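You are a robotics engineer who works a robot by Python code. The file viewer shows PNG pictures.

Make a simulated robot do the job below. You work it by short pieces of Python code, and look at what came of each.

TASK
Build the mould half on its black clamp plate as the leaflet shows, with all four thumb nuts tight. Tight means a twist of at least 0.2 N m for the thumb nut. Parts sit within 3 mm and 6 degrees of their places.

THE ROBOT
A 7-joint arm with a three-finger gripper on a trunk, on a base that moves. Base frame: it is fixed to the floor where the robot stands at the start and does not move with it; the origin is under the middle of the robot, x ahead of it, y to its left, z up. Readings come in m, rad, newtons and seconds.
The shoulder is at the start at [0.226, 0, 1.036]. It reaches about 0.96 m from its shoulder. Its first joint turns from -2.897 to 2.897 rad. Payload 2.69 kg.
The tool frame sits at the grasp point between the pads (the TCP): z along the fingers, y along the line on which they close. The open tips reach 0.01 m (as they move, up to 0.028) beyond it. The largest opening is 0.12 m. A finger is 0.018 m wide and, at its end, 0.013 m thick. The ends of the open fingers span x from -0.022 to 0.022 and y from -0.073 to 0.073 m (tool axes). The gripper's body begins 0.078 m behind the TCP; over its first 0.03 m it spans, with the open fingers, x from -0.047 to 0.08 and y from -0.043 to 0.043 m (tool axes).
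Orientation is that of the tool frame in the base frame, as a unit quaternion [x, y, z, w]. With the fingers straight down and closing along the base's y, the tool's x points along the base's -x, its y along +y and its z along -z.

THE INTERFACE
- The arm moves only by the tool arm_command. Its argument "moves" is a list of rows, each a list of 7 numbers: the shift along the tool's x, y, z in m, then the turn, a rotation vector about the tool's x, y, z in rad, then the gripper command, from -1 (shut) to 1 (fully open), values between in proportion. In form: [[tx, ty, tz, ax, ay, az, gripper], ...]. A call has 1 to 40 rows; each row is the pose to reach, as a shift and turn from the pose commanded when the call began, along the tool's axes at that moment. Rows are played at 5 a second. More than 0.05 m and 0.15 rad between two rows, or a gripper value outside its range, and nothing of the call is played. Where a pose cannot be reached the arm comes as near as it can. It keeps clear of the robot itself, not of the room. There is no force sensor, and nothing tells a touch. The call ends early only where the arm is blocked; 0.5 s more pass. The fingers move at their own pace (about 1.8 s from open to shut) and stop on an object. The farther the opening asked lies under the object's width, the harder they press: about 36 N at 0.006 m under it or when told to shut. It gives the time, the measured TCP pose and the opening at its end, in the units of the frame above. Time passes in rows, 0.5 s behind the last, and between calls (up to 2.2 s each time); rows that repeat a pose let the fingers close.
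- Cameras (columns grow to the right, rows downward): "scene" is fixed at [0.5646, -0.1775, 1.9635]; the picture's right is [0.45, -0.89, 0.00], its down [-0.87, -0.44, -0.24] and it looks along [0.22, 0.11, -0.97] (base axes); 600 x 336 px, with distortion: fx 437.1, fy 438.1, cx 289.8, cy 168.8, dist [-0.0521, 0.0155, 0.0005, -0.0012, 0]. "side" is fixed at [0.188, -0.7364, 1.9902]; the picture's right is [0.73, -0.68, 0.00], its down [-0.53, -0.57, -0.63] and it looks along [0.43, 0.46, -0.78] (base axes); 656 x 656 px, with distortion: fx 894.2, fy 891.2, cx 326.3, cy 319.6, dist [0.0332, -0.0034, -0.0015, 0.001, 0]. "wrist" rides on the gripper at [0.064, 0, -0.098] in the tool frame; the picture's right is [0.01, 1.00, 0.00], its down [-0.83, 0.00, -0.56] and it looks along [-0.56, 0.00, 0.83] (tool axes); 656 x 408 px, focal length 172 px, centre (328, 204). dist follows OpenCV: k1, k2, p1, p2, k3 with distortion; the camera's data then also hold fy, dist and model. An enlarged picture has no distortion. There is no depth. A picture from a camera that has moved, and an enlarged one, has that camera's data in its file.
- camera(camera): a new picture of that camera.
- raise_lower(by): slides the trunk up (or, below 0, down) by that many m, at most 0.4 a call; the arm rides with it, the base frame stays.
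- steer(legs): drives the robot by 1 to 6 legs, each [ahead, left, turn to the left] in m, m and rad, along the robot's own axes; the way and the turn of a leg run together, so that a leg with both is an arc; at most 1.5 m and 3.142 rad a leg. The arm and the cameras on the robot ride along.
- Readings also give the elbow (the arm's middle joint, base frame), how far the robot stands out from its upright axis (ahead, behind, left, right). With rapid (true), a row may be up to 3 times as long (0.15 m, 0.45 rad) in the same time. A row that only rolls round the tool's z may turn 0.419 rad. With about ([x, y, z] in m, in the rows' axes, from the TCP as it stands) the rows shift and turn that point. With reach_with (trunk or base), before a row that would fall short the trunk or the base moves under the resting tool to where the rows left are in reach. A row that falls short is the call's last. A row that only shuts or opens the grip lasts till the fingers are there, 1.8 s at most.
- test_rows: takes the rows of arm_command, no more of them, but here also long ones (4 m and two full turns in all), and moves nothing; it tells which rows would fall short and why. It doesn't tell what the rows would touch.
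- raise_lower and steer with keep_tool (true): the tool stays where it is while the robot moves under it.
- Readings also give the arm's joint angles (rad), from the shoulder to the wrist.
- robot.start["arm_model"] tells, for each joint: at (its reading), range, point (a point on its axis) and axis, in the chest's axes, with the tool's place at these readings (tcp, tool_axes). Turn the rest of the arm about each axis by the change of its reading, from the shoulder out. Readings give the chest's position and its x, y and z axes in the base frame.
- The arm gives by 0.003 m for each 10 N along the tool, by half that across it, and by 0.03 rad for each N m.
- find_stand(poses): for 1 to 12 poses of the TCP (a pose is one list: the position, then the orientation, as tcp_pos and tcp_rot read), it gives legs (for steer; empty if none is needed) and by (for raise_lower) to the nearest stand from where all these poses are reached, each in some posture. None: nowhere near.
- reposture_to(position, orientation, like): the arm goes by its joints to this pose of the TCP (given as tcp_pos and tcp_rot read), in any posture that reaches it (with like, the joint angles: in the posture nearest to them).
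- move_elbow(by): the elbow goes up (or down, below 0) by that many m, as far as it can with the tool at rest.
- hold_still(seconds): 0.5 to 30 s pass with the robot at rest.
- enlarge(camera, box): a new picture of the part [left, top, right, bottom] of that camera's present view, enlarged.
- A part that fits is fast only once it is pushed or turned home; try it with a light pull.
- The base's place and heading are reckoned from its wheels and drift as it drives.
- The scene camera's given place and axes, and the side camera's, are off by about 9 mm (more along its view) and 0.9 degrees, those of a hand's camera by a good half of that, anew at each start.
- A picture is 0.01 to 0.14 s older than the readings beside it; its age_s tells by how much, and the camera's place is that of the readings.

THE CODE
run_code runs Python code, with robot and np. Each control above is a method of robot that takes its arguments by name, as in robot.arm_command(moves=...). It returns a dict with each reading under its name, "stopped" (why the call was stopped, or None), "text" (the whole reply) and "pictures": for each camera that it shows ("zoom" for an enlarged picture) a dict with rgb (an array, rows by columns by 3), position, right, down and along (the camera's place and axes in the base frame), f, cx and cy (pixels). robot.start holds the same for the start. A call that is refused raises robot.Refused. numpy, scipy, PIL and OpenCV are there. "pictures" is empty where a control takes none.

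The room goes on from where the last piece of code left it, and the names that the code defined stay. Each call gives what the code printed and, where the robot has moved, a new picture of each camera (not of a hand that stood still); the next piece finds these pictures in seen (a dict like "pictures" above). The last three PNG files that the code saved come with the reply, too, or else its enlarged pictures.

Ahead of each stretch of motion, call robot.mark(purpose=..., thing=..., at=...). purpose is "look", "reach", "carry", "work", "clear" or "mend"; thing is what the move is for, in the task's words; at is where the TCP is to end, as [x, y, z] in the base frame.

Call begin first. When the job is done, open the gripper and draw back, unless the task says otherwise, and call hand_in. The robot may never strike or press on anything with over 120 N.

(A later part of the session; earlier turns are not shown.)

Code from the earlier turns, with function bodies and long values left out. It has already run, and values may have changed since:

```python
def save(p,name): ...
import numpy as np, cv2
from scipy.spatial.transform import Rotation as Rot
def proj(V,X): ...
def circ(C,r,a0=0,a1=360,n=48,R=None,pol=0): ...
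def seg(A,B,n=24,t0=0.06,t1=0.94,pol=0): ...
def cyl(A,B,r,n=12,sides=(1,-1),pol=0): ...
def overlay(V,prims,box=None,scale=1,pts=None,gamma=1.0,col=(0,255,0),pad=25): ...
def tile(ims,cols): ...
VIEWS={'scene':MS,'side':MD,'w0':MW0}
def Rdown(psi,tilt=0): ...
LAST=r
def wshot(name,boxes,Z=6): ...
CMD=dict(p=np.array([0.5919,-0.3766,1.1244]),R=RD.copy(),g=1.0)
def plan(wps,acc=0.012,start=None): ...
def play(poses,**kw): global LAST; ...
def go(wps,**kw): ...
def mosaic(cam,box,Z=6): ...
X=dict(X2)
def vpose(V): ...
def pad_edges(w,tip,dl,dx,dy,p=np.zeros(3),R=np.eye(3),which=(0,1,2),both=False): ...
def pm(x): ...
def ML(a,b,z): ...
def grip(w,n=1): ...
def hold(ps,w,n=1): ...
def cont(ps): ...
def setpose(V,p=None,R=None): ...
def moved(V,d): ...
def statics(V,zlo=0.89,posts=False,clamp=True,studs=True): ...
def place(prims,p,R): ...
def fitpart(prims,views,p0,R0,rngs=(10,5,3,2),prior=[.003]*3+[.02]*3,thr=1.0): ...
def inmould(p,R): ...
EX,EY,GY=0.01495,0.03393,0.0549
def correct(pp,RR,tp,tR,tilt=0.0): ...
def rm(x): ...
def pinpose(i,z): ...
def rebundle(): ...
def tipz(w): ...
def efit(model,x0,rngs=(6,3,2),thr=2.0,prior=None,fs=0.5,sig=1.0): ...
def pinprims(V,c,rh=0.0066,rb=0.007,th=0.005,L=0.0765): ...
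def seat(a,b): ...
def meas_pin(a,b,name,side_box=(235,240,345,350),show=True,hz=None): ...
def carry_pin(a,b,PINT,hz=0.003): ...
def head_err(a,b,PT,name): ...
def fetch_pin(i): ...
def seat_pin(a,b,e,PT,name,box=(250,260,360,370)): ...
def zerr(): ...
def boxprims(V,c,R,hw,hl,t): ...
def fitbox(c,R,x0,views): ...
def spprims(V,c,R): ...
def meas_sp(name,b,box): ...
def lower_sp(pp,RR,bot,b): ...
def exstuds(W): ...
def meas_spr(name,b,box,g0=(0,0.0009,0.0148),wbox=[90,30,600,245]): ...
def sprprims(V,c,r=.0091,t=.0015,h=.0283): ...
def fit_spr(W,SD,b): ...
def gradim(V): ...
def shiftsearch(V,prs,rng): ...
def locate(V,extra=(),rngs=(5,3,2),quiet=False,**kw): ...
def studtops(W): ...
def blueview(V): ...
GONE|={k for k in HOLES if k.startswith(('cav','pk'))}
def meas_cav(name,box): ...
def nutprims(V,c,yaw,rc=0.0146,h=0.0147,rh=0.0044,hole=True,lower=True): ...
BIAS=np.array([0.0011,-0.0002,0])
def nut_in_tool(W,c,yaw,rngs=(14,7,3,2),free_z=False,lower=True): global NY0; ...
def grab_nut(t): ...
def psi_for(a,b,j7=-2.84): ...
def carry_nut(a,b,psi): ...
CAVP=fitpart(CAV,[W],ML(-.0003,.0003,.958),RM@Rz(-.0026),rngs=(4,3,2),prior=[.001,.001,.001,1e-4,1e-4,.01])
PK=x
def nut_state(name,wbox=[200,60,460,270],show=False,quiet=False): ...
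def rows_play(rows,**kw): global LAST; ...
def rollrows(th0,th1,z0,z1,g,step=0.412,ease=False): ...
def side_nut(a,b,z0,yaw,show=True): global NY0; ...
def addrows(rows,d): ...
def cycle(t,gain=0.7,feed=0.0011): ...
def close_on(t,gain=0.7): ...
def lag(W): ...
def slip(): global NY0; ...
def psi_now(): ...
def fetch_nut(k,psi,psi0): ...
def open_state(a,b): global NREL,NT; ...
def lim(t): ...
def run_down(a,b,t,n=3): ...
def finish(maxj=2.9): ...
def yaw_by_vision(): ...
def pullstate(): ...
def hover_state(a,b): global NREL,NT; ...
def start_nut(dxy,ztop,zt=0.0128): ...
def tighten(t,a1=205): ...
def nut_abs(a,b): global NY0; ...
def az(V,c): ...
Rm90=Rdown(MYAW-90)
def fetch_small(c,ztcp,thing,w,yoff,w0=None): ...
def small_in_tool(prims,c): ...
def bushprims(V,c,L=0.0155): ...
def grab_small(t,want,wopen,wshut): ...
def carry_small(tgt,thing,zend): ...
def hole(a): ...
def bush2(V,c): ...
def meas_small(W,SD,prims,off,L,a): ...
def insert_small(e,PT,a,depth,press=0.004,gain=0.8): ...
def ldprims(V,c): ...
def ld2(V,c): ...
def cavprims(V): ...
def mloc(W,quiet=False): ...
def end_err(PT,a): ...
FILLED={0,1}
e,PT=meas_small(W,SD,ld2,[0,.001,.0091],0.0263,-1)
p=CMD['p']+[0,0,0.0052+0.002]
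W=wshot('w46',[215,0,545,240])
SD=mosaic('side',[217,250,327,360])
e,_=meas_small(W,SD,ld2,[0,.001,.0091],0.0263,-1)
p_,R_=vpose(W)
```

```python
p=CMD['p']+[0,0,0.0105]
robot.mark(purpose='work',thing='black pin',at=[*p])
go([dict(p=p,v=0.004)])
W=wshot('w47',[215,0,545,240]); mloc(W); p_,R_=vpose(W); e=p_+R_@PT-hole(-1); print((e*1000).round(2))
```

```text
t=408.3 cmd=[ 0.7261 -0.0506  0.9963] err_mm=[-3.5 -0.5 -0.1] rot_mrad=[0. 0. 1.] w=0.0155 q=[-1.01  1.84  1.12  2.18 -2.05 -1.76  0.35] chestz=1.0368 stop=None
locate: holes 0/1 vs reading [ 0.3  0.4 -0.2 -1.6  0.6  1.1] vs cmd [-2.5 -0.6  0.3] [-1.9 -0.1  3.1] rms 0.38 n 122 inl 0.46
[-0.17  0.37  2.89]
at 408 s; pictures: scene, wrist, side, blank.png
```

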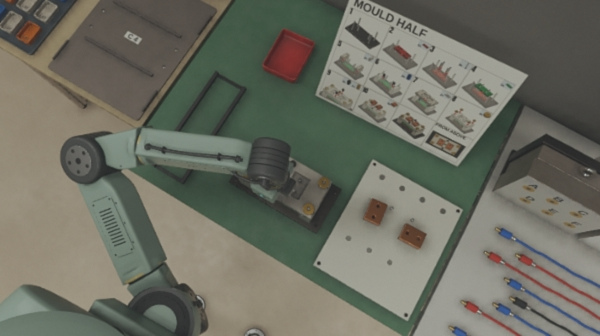

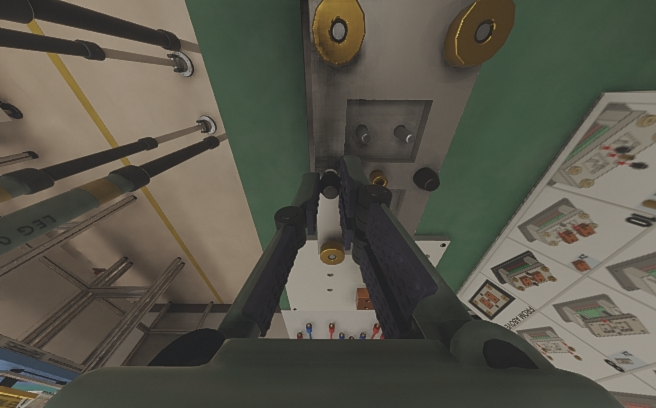

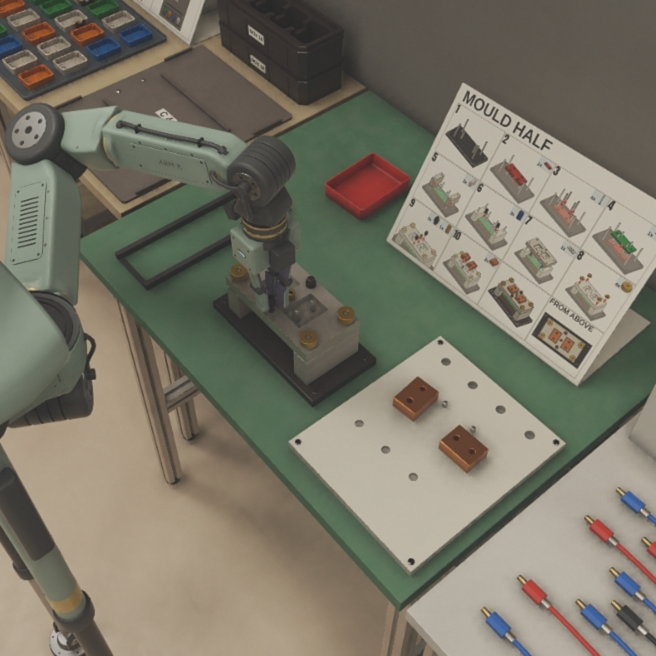

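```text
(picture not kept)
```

```python
p=CMD['p']-e*[0.5,0.5,0]
robot.mark(purpose='work',thing='black pin',at=[p[0],p[1],0.9838])
go([dict(p=p+[0,0,-e[2]+0.0005],v=0.002,blend=0),dict(p=p+[0,0,-e[2]-0.004],v=0.002,blend=0),dict(p=p+[0,0,-e[2]-0.010-0.005],v=0.003)])
W=wshot('w48',[215,0,545,240]); mloc(W); p_,R_=vpose(W); e=p_+R_@PT-hole(-1); print((e*1000).round(2), (p_-CMD['p'])*1000)
# look at inserts from the fixed camera meanwhile
SI=mosaic('side',[380,365,500,485]); save(SI['rgb'],'b.png')
```

```text
t=410.1 cmd=[ 0.7262 -0.0508  0.9784] err_mm=[-1.1 -0.7  5.5] rot_mrad=[-3. -3.  1.] w=0.0155 q=[-1.01  1.82  1.15  2.2  -2.02 -1.75  0.34] chestz=1.0375 stop=None
locate: holes 2/2 vs reading [-0.6  0.   0.5 -1.9  0.9  2. ] vs cmd [-2.2 -0.5  5.4] [-3.9 -2.6  4.4] rms 0.42 n 113 inl 0.42
[ 0.31  0.26 -9.88] [-2.1696 -0.5002  5.4225]
at 410 s; pictures: scene, wrist, side, blank.png, b.png
```

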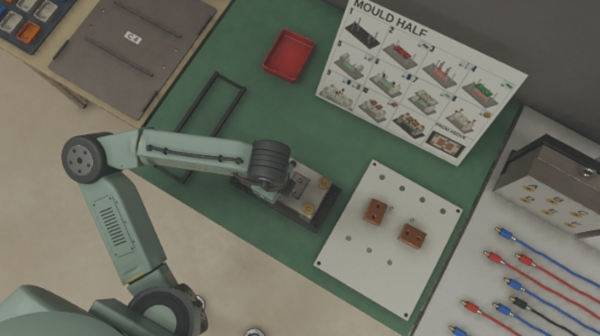

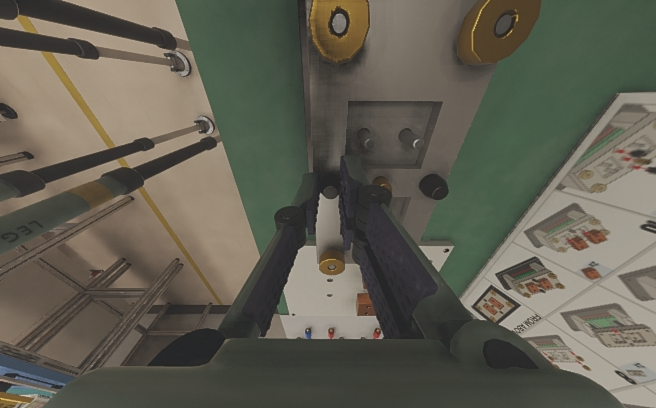

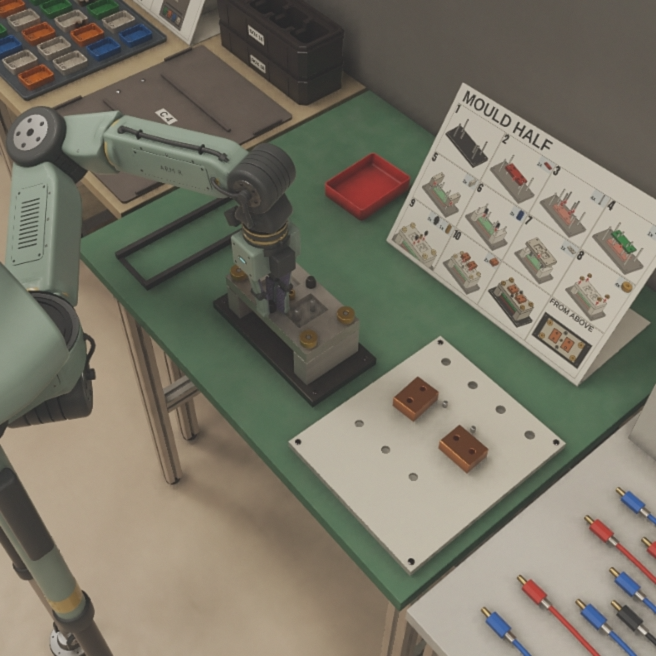

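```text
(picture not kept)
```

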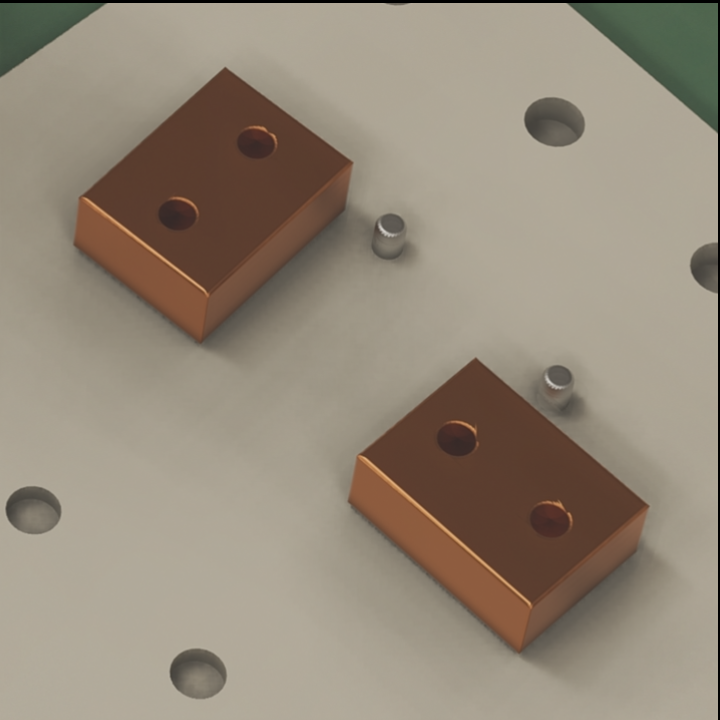

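```python
SC=mosaic('scene',[350,185,440,260])
def insprims(V,c,R,hw=0.02725,hl=0.0205,t=0.0228,rh=0.00454,ex=0.015):
    out=[]; sg=((1,1),(1,-1),(-1,-1),(-1,1)); v=R.T@(V['p']-c)
    for i in range(4):
        a,b=sg[i],sg[(i+1)%4]; A=np.array([a[0]*hw,a[1]*hl,0]); B=np.array([b[0]*hw,b[1]*hl,0])
        out.append(seg(A,B)); n=(np.array(a)+np.array(b))/2
        if n@v[:2]>abs(n@[hw,hl])+0.02: out.append(seg(A-[0,0,t],B-[0,0,t]))
    out+=[circ(np.array([s*ex,0,0]),rh,n=24) for s in(1,-1)]
    return out
Rz=lambda a:Rot.from_rotvec([0,0,a]).as_matrix()
INS={}
for nm in 'AB':
    h1,h2=np.array(X['in%s_h1'%nm])[:2],np.array(X['in%s_h2'%nm])[:2]; c=np.r_[(h1+h2)/2,0.9007]; a=np.arctan2(*(h1-h2)[::-1])
    def mdl(x):
        return [(V,q) for V in (SI,SC) for q in place(insprims(V,c,Rz(a),x[4],x[5],x[2]-0.8779,x[6],x[7]),x[:3],Rz(x[3]))]
    x,I=efit(mdl,[*c,a,0.02725,0.0205,0.00454,0.015],rngs=(7,4,2,2),thr=0.8)
    print(nm,x.round(5),np.degrees(x[3]).round(2),I['rms'],I['inl'])
    INS[nm]=x
ims=[overlay(V,[q for nm in 'AB' for x in [INS[nm]] for q in place(insprims(V,x[:3],Rz(x[3]),x[4],x[5],x[2]-0.8779,x[6],x[7]),x[:3],Rz(x[3]))],scale=s,pad=40) for V,s in((SI,1.2),(SC,1.8))]
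save(tile(ims,2),'a.png')
print(PK,EX,EY,CAVP[0],inmould(*CAVP))
```

```text
A [ 0.8042 -0.2859  0.9023  0.0515  0.0271  0.0202  0.0049  0.0149] 2.95 0.42429111626910365 0.7291666666666666
B [ 0.7915 -0.3914  0.9013  1.5554  0.0275  0.0205  0.0046  0.015 ] 89.12 0.45304606874886083 0.8619791666666666
[0.0287 0.0217] 0.01495 0.03393 [ 0.7634 -0.0542  0.9582] (array([ -0.37,   0.27, 958.17]), array([-0. , -0. , -2.1]))
at 410 s; pictures: blank.png, a.png
```

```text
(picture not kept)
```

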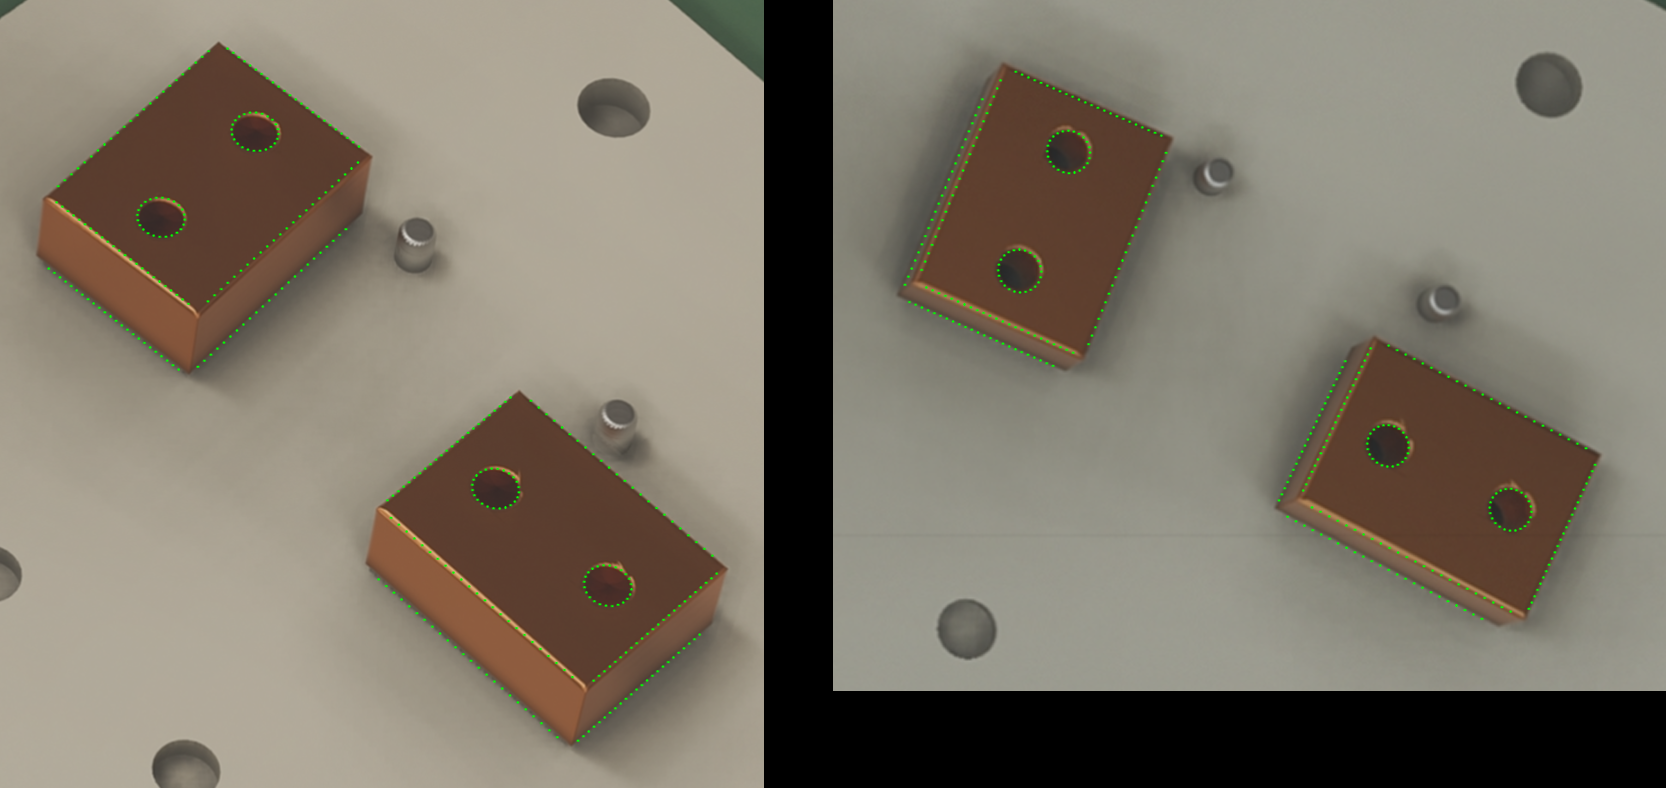

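```python
robot.mark(purpose='clear',thing='black pin',at=[0.7245,-0.052,1.035])
p=CMD['p']+[0,0,0.0047]
ps=plan([dict(p=p,v=0.003)]); ps=hold(ps,0.025,1); play(ps)
cA=np.array([0.8045,-0.2858,0.9007]); aA=np.radians(2.95)
RA=Rdown(2.95-90-0.25)
print(RA.round(3), tipz(0.056), tipz(0.072))
WANT=np.array([0.003,0.00045,tipz(0.056)-0.0098])
g=cA-RA@WANT+BIAS; print(g)
p=CMD['p'].copy()
robot.mark(purpose='reach',thing='copper insert',at=[*g])
go([dict(p=[p[0],p[1],1.035],v=0.025,blend=0.02),dict(p=[g[0],g[1],1.015],R=RA,w=0.072,blend=0.05),dict(p=g+[0,0,0.03],v=0.03,blend=0.0),dict(p=g+[0,0,0.003],v=0.012)])
W=wshot('w49',[250,105,410,235]); setpose(W)
save(overlay(W,place(insprims(W,cA,Rz(aA)),cA,Rz(aA)),pad=120,gamma=.7),'a.png')
```

```text
t=411.2 cmd=[ 0.7262 -0.0508  0.9831] err_mm=[-0.7 -0.5  0.6] rot_mrad=[-1. -1.  1.] w=0.0248 q=[-1.01  1.82  1.15  2.2  -2.02 -1.75  0.34] chestz=1.0361 stop=None
[[-0.047  0.999  0.   ]
 [ 0.999  0.047  0.   ]
 [ 0.     0.    -1.   ]] 0.02182495759516171 0.01949218702310463
[ 0.8053 -0.289   0.9127]
t=414.7 cmd=[ 0.8053 -0.289   0.9157] err_mm=[-1.9  1.  -1.1] rot_mrad=[-3.  3. -2.] w=0.0724 q=[-0.29  1.84  1.5   1.72 -1.85 -1.59  0.08] chestz=1.0364 stop=None
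at 415 s; pictures: scene, wrist, side, blank.png, a.png
```

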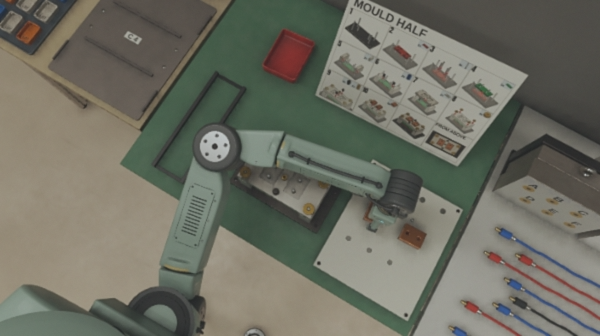

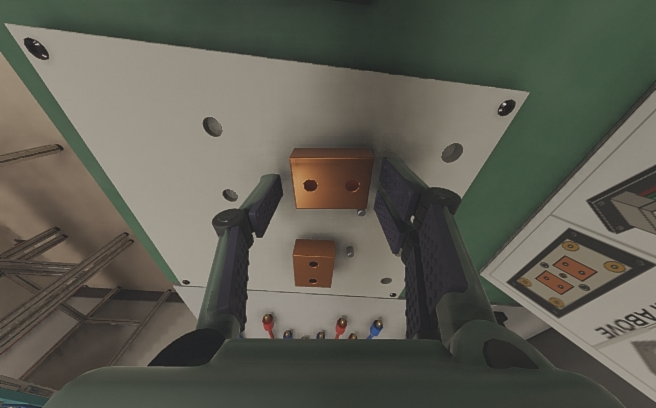

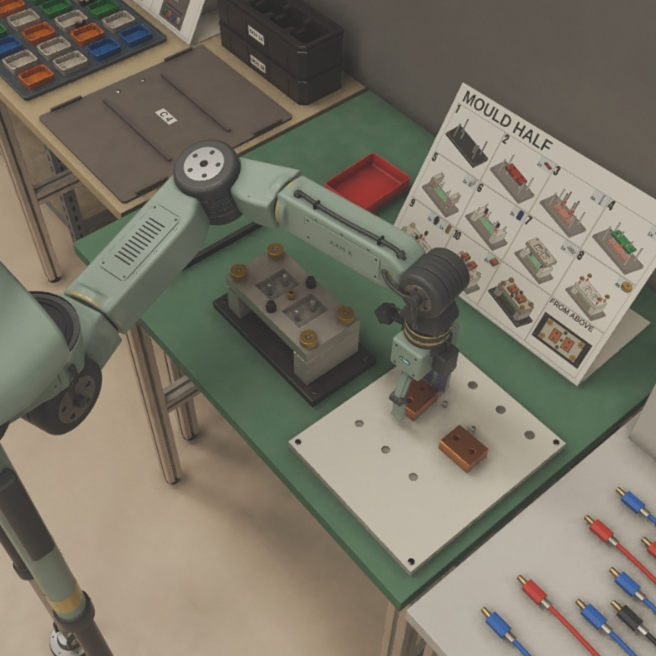

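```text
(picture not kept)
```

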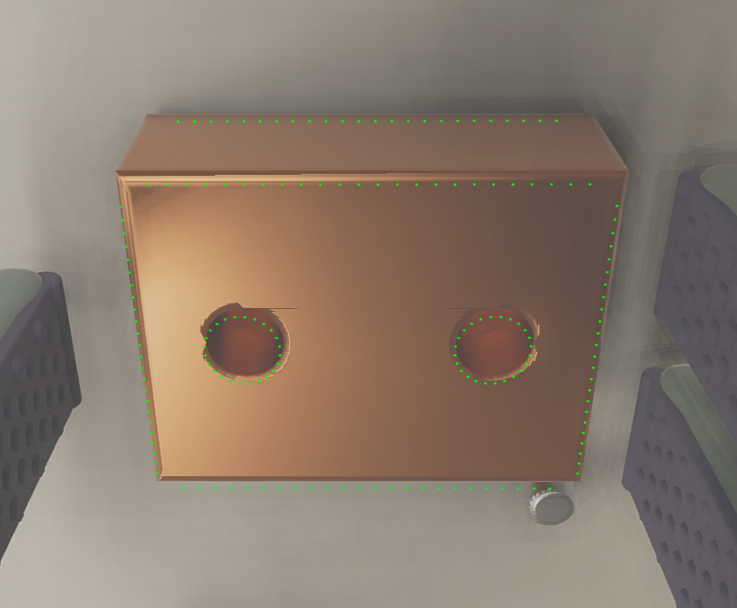

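```python
GONE|={'inA_h1','inA_h2'} if isinstance(GONE,set) else None
W=wshot('w49',[180,100,480,300]); 
try:
    locate(W)
except Exception as ex: print('loc',ex); setpose(W)
SI2=mosaic('side',[380,365,500,485])
def insprims(V,c,R,hw=0.02775,hl=0.0208,t=0.0228,rh=0.0052,ex=0.015,ch=0.0004):
    out=[]; sg=((1,1),(1,-1),(-1,-1),(-1,1)); v=R.T@(V['p']-c); vis=[]
    for i in range(4):
        a,b=sg[i],sg[(i+1)%4]; A=np.array([a[0]*hw,a[1]*hl,0]); B=np.array([b[0]*hw,b[1]*hl,0])
        n=(np.array(a)+np.array(b))/2; f=n@v[:2]>abs(n@[hw,hl]); vis.append(f)
        if f: 
            out.append(seg(A-[0,0,t],B-[0,0,t]))
        else: out.append(seg(A,B))
    for i in range(4):
        if vis[i]!=vis[i-1]:
            a=sg[i]; A=np.array([a[0]*hw,a[1]*hl,0]); out.append(seg(A,A-[0,0,t],n=12,t0=.12,t1=.88))
    out+=[circ(np.array([s*ex,0,0]),rh,n=20) for s in(1,-1)]
    return out
def mdl(x): return [(W,q) for q in place(insprims(W,cA,Rz(aA),x[4],x[5],x[2]-0.8779,x[6],x[7]),x[:3],Rz(x[3]))]
x,I=efit(mdl,[*cA,aA,0.02775,0.0208,0.0052,0.015],rngs=(10,6,3,2),thr=0.8,prior=[.003,.003,.002,.02,.002,.002,.001,.0001])
print(x.round(5)*1000,np.degrees(x[3]),I['rms'],I['inl'],I['sd']*1000)
p_,R_=vpose(W); print('in tool',(R_.T@(x[:3]-p_)*1000).round(2), 'yaw vs tool',Rot.from_matrix(Rz(x[3])@(R_@np.array([[0,1,0],[1,0,0],[0,0,-1.]])).T).as_rotvec()*1000)
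save(overlay(W,[q for _,q in mdl(x)],pad=50,scale=1.8,gamma=.7),'a.png')
```

```text
locate: holes 4/4 vs reading [ 0.1 -0.5  0.8 -1.  -0.8 -0.1] vs cmd [-1.8  0.6 -0.5] [-4.   2.3 -1.2] rms 0.36 n 96 inl 0.67
[ 804.96 -286.26  898.97   52.6    28.26   21.11    5.11   15.04] 3.0134904817177506 0.44736637723903544 0.80625 [0.0101 0.0432 0.099  0.6037 0.0228 0.035  0.021  0.0272]
in tool [ 2.2   1.6  16.29] yaw vs tool [ 3.9909 -2.29    6.6231]
at 415 s; pictures: blank.png, a.png
```

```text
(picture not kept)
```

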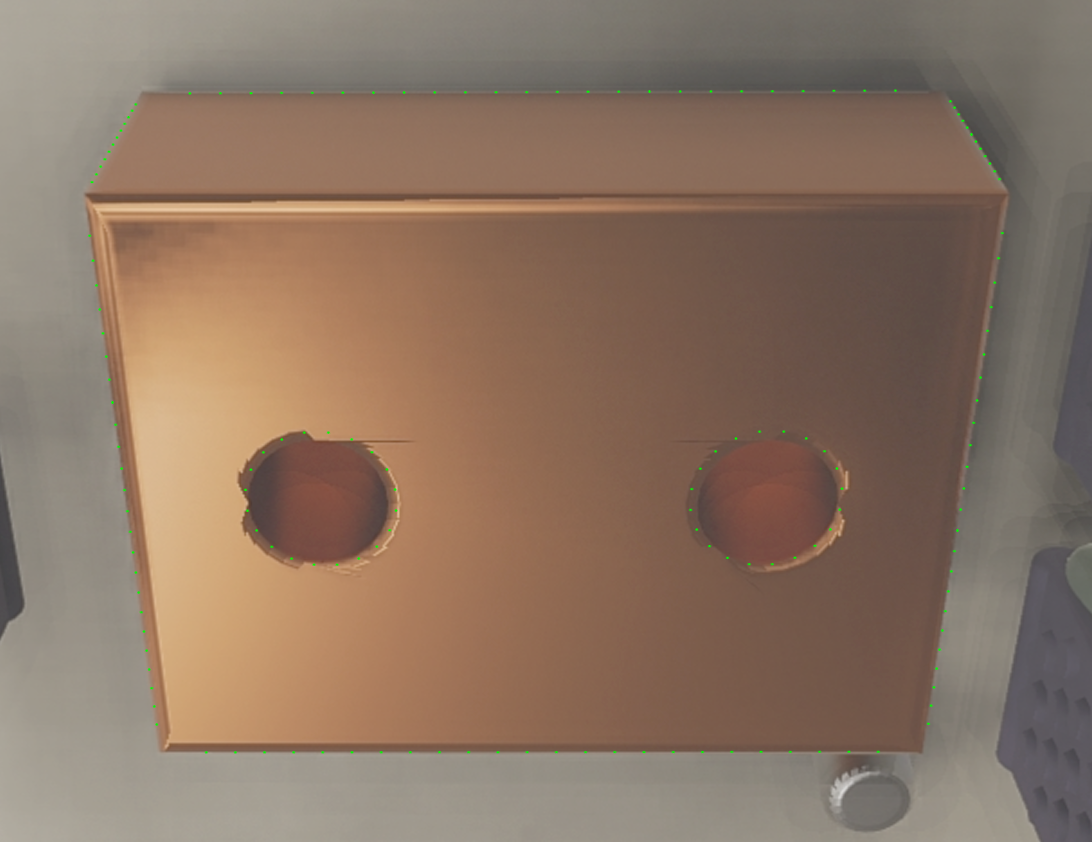

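```python
def insprims(V,c,R,hw=0.028,hl=0.021,t=0.022,rh=0.0049,ex=0.015,ch=0.0005,holes=True):
    out=[]; sg=((1,1),(1,-1),(-1,-1),(-1,1)); v=R.T@(V['p']-c); vis=[]
    for i in range(4):
        a,b=sg[i],sg[(i+1)%4]; A=np.array([a[0]*hw,a[1]*hl,0]); B=np.array([b[0]*hw,b[1]*hl,0])
        n=(np.array(a)+np.array(b))/2; f=n@v[:2]>abs(n@[hw,hl]); vis.append(f)
        if f: out.append(seg(A-[0,0,t-ch/2],B-[0,0,t-ch/2]))
        else: out.append(seg(A-[0,0,ch],B-[0,0,ch]))
    for i in range(4):
        if vis[i]!=vis[i-1]:
            a=sg[i]; A=np.array([a[0]*hw,a[1]*hl,0]); out.append(seg(A,A-[0,0,t],n=12,t0=.12,t1=.88))
    if holes: out+=[circ(np.array([s*ex,0,0]),rh,n=12) for s in(1,-1)]
    return out
FL=np.array([[0,1,0],[1,0,0],[0,0,-1.]])
def ins_on_tray(W,c,a):
    def mdl(x): return [(W,q) for q in place(insprims(W,c,Rz(a)),x[:3],Rz(x[3]))]
    x,I=efit(mdl,[*c,a],rngs=(12,7,3,2),thr=0.8,prior=[.003,.003,.001,.02])
    p_,R_=vpose(W); t=R_.T@(x[:3]-p_); dy=Rot.from_matrix(Rz(x[3])@(R_@FL).T).as_rotvec()[2]
    print(x.round(5)*1000,'rms %.2f inl %.2f'%(I['rms'],I['inl']),'in tool',(t*1000).round(2),'yaw %.1f'%(dy*1000))
    save(overlay(W,[q for _,q in mdl(x)],pad=50,scale=1.2,gamma=.7),'a.png')
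    return t,dy
t,dy=ins_on_tray(W,np.array([0.805,-0.286,0.8999]),aA)
WANT=np.array([0.003,0.00045,tipz(0.056)-0.0095])
p=CMD['p']+CMD['R']@(t-WANT); print(p-CMD['p'])
assert np.abs(p-CMD['p']).max()<0.005
ps=plan([dict(p=p,R=Rz(dy)@CMD['R'],w=0.064,v=0.003)]); play(hold(ps,0.046,2))
```

```text
[ 804.93 -285.81  900.33   48.32] rms 0.44 inl 0.72 in tool [ 2.65  1.6  14.93] yaw 2.4
[ 0.0012 -0.0003 -0.0026]
t=416.1 cmd=[ 0.8065 -0.2893  0.9131] err_mm=[-0.9  0.4 -0.8] rot_mrad=[-4.  4.  4.] w=0.0558 q=[-0.28  1.83  1.51  1.72 -1.84 -1.59  0.07] chestz=1.0364 stop=None
at 416 s; pictures: scene, wrist, side, a.png
```

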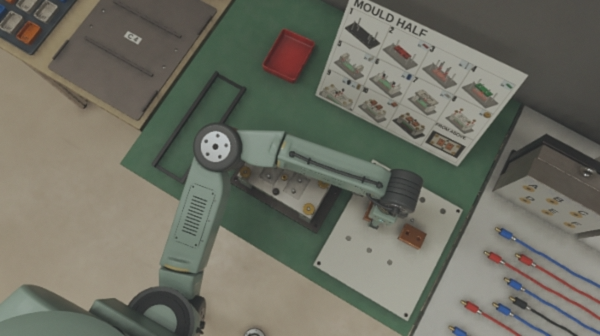

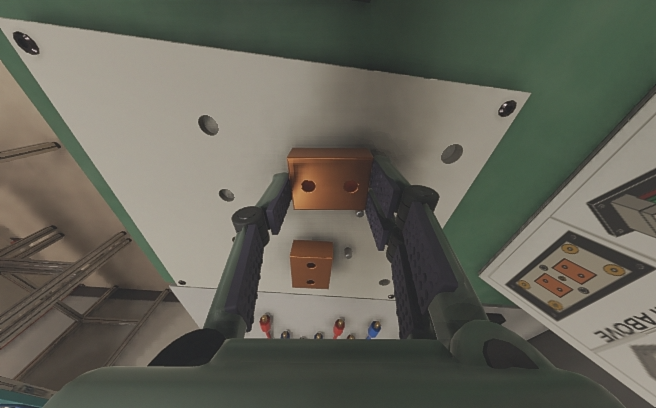

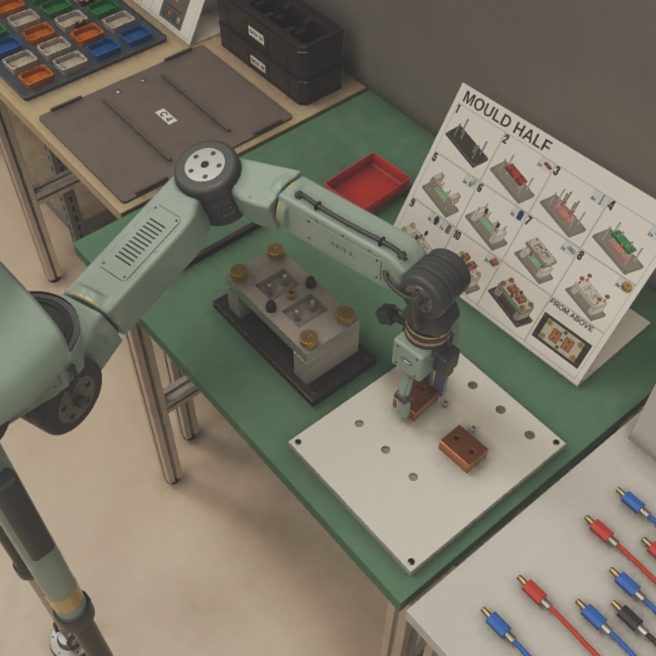

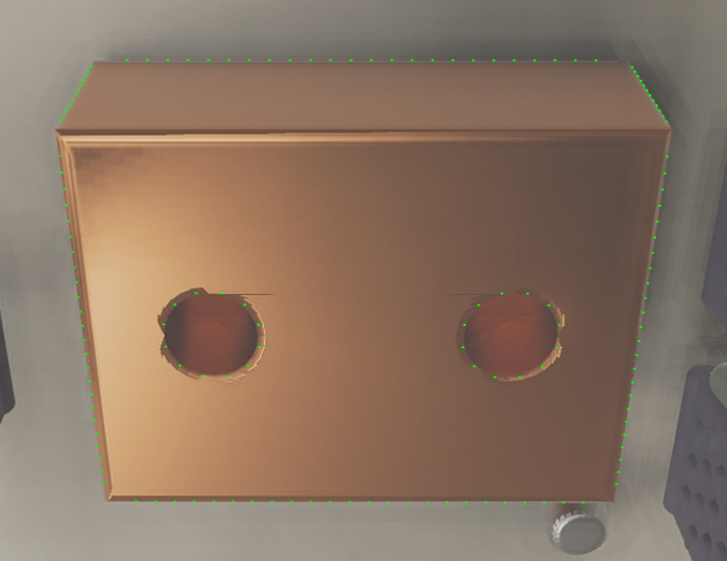

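```python
SM=mosaic('side',[222,240,366,370]); SCM=mosaic('scene',[240,150,340,225])
save(tile([SM['rgb'],cv2.resize(SCM['rgb'],None,fx=1.5,fy=1.5)],2),'b.png')
cp,cR=CAVP
def CL(x,y,z): return np.r_[(cp+cR@[x,y,0])[:2],z]
PINS={}
prs=[]
for a in(1,-1):
    for b in(1,-1):
        c=CL(a*EX,b*EY,0.970)
        def pr(x):
            c=np.r_[x[:2],x[2]]
            return [circ(c,0.0027,n=16),cyl(c-[0,0,0.002],c-[0,0,0.012],0.004,n=10)]
        def mdl(x): 
            out=[]
            for q in pr(x): out+= [(SM,u) for u in (q if isinstance(q,list) else [q])]
            return out
        x,I=efit(mdl,c,rngs=(6,3,2),thr=0.8,prior=[.002,.002,.0001])
        PINS[a,b]=x; prs+=[q for _,q in mdl(x)]
        print(a,b,(cR.T@(x-c)*1000).round(2),round(I['inl'],2))
save(overlay(SM,prs+place(cavprims(SM),*CAVP),scale=1.6,gamma=.7),'a.png')
```

```text
1 1 [0.47 0.31 0.  ] 0.83
1 -1 [0.08 0.43 0.  ] 0.86
-1 1 [0.49 0.37 0.  ] 0.78
-1 -1 [-0.07  0.42  0.  ] 0.72
at 416 s; pictures: blank.png, b.png, a.png
```

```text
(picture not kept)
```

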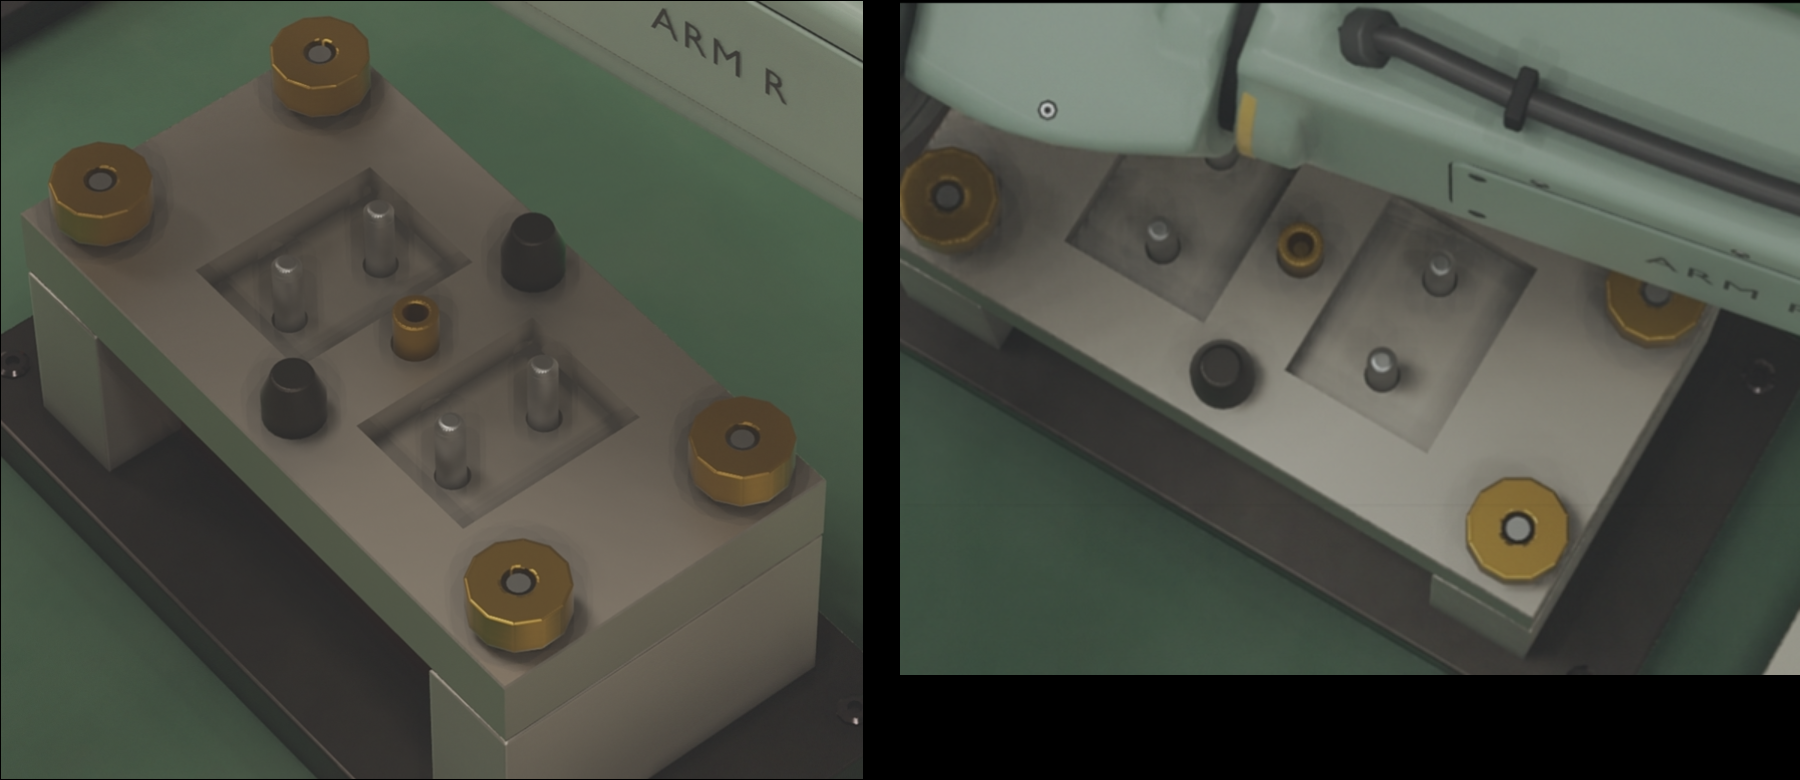

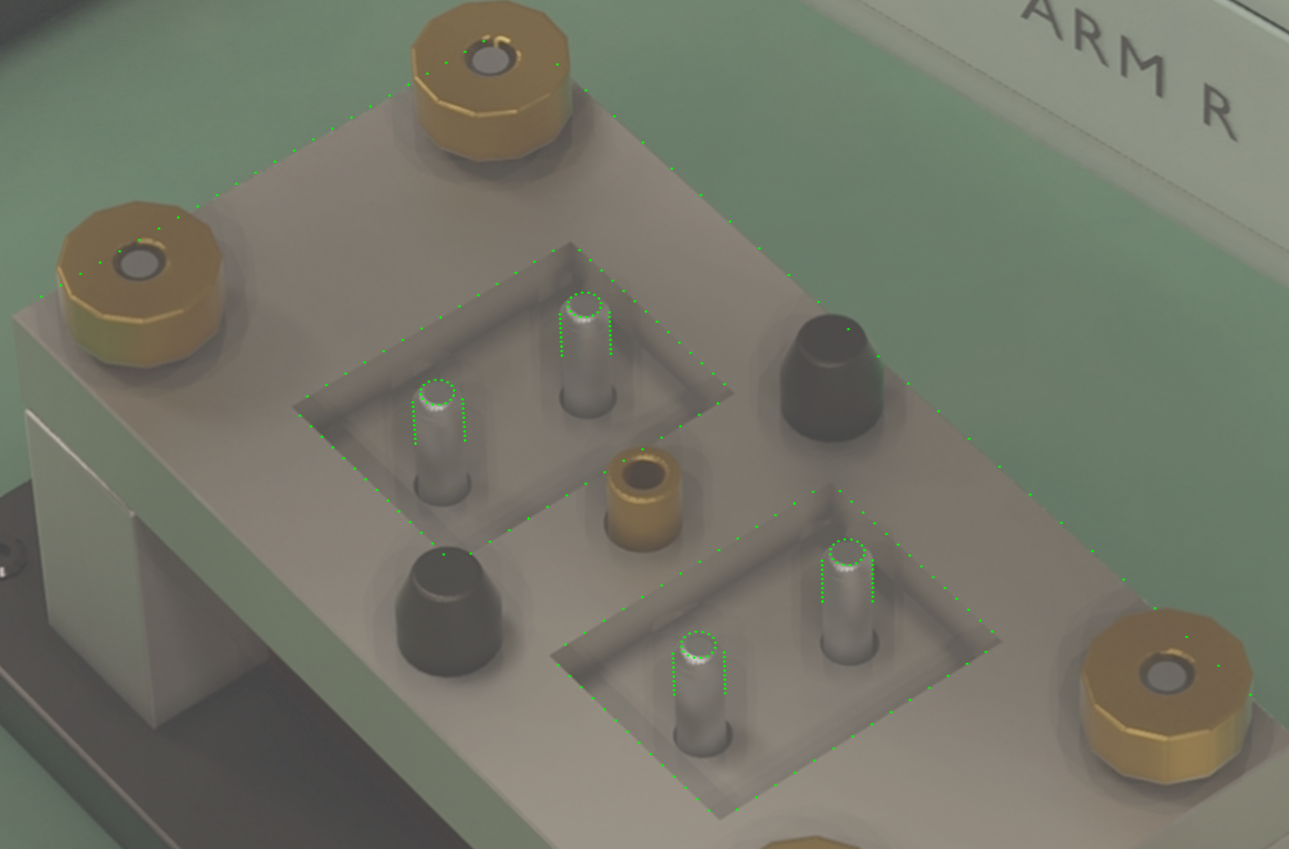

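```python
tg=CL(0,-EY,0.9755+0.022)
g=tg-Rm90@WANT+[0.0022,0.0003,0.0005]; print(g)
p=CMD['p'].copy()
robot.mark(purpose='carry',thing='copper insert',at=[g[0],g[1],0.9825])
go([dict(p=p+[0,0,0.012],v=0.006,blend=0),dict(p=[p[0],p[1],1.04],v=0.03,blend=0.035),dict(p=[g[0],g[1],1.04],R=Rm90,v=0.035,blend=0.015),dict(p=g,v=0.01)])
def ins_meas(b,name,box=[215,0,445,240],sbox=None,rel=None):
    W=wshot(name,box); mloc(W); p_,R_=vpose(W)
    u=proj(VIEWS['side'],CL(0,b*EY,0.975))/6
    SD=mosaic('side',sbox or [245,255,355,365])
    c=p_+R_@(WANT if rel is None else rel[0]); R=R_@(FL if rel is None else rel[1])
    pp,RR=fitpart(lambda V:insprims(V,c,R,holes=V is W),[W,SD],c,R,rngs=(9,5,3,2),prior=[.002,.002,.002,.02,.02,.02],thr=0.8)
    e=cR.T@(pp-RR@[0,0,0.022]-CL(0,b*EY,0.9582)); rv=Rot.from_matrix(cR.T@RR).as_rotvec()
    print('underside - pocket top (mould axes)',(e*1000).round(2),'rot',(rv*1000).round(1),'in tool',(R_.T@(pp-p_)*1000).round(2),(Rot.from_matrix(RR@(R_@FL).T).as_rotvec()*1000).round(1))
    save(tile([overlay(V,place(insprims(V,c,R,holes=V is W),pp,RR),scale=s,pad=70,gamma=.7) for V,s in((W,1.2),(SD,1.8))],2),'a.png')
    return pp,RR,(R_.T@(pp-p_),R_.T@RR)
pp,RR,REL=ins_meas(-1,'w50')
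```

```text
[ 0.7631 -0.0907  1.0103]
t=419.7 cmd=[ 0.7631 -0.0907  1.0103] err_mm=[-0.6 -0.2 -0.2] rot_mrad=[-3.  0.  4.] w=0.0558 q=[-0.84  1.84  1.15  2.02 -2.01 -1.81  0.32] chestz=1.0365 stop=None
locate: holes 0/1 vs reading [-0.6  0.7 -0.3  6.4 -0.2  1.3] vs cmd [-1.9 -0.7 -0.5] [ 3.4 -0.1  5.4] rms 0.30 n 96 inl 0.36
part: d [  0.03   1.11   0.35 -33.05   1.52  -2.17] rms 0.43 n 147 inl 0.56 sd [0.02 0.03 0.02 1.75 1.68 0.75]
underside - pocket top (mould axes) [ 0.24  0.11 17.67] rot [-29.7  -0.1   5.3] in tool [ 4.11  0.43 11.98] [-33.    1.5  -2.2]
at 420 s; pictures: scene, wrist, side, blank.png, a.png
```

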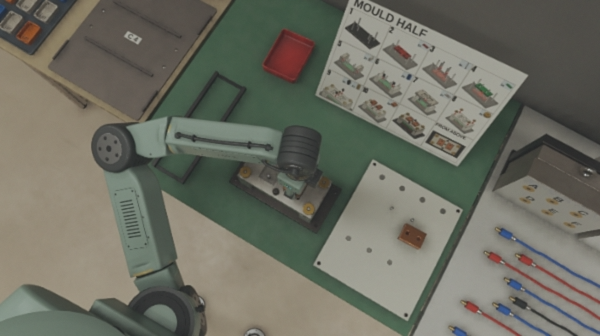

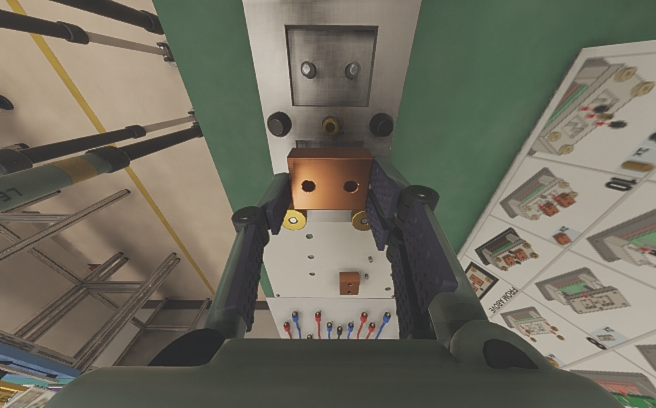

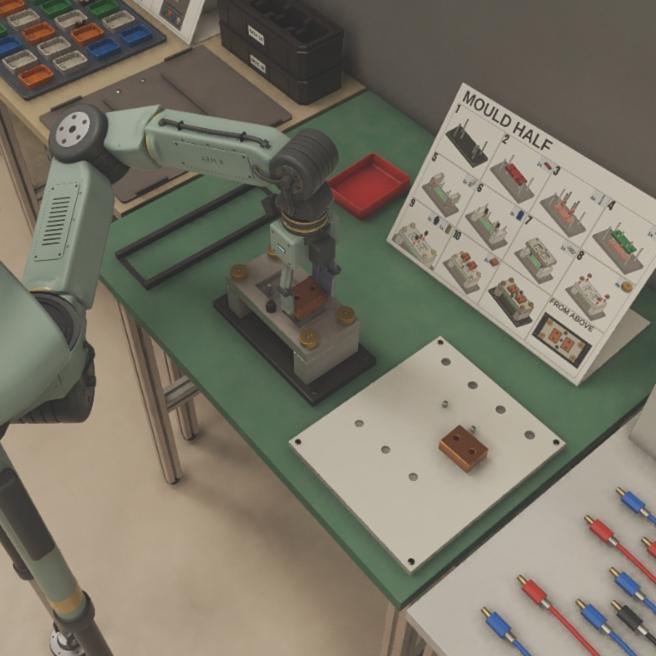

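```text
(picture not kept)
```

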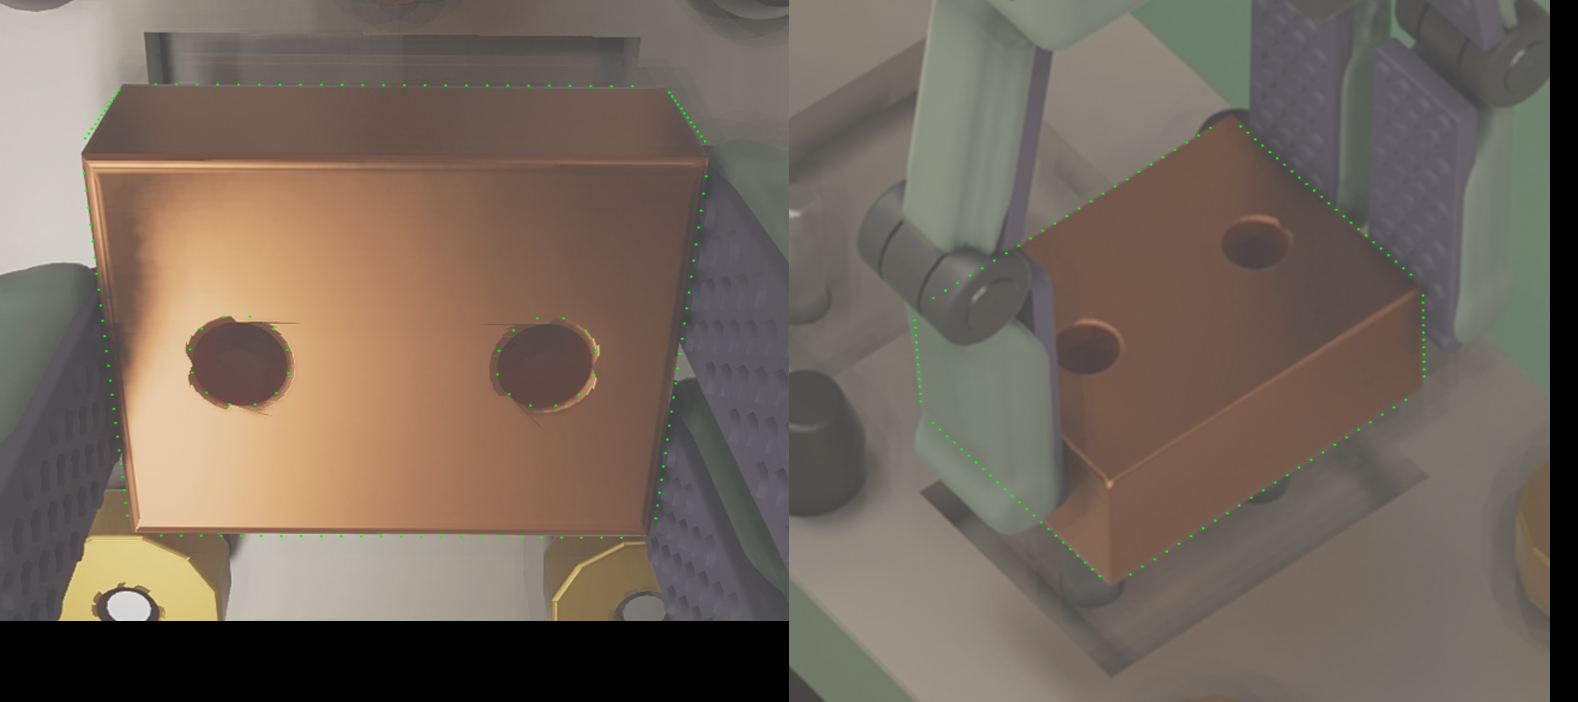

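```python
print(CMD['p'],LAST['clock'],LAST['width'])
W=wshot('w51',[215,0,445,240]); pr=mloc(W); p_,R_=vpose(W)
SD=mosaic('side',[245,255,355,365])
save(overlay(W,pr,scale=0.8,gamma=.7),'b.png')
c=p_+R_@WANT; R=R_@FL
for nm,vs,pri in(('wrist',[W],[.002,.002,.002,.03,.03,.02]),('wrist, level',[W],[.002,.002,.002,1e-5,1e-5,.02]),('side',[SD],[.002,.002,.0005,.03,.03,.02]),('both, level',[W,SD],[.002,.002,.002,1e-5,1e-5,.02])):
    print(nm)
    pp,RR=fitpart(lambda V:insprims(V,c,R,holes=V is W),vs,c,R,rngs=(9,5,3,2),prior=pri,thr=0.8)
    e=cR.T@(pp-RR@[0,0,0.022]-CL(0,-EY,0.9582)); print('   e',(e*1000).round(2),(Rot.from_matrix(cR.T@RR).as_rotvec()*1000).round(1),'in tool',(R_.T@(pp-p_)*1000).round(2))
save(tile([overlay(V,place(insprims(V,c,R,holes=V is W),pp,RR),scale=s,pad=70,gamma=.7) for V,s in((W,1.2),(SD,1.8))],2),'a.png')
```

```text
[ 0.7631 -0.0907  1.0103] 419.7 0.0558
locate: holes 0/1 vs reading [-0.6  0.7 -0.3  6.7 -0.1  1.3] vs cmd [-1.9 -0.7 -0.5] [ 3.6 -0.   5.4] rms 0.31 n 96 inl 0.36
wrist
part: d [-0.09  0.44 -0.48 -7.08 -3.58  0.09] rms 0.34 n 93 inl 0.65 sd [0.02 0.03 0.04 2.37 2.02 1.11]
   e [ 0.24  0.   16.83] [-3.3 -3.8  7.6] in tool [ 3.43  0.34 12.8 ]
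wrist, level
part: d [-0.05  0.36 -0.39  0.   -0.   -2.68] rms 0.32 n 98 inl 0.68 sd [0.01 0.01 0.03 0.   0.   0.69]
   e [ 0.2   0.08 16.92] [3.6 0.2 4.8] in tool [ 3.36  0.38 12.72]
side
part: d [  0.21   1.33  -0.01 -24.54   2.39  -0.36] rms 0.43 n 98 inl 0.82 sd [0.14 0.15 0.23 4.33 3.79 2.48]
   e [ 0.37  0.52 17.3 ] [-21.    1.3   7.1] in tool [ 4.34  0.59 12.34]
both, level
part: d [ 0.19  0.66  0.36 -0.    0.    1.13] rms 0.54 n 122 inl 0.46 sd [0.01 0.02 0.03 0.   0.   0.85]
   e [ 0.42  0.38 17.66] [3.6 0.2 8.6] in tool [ 3.67  0.61 11.97]
at 420 s; pictures: blank.png, b.png, a.png
```

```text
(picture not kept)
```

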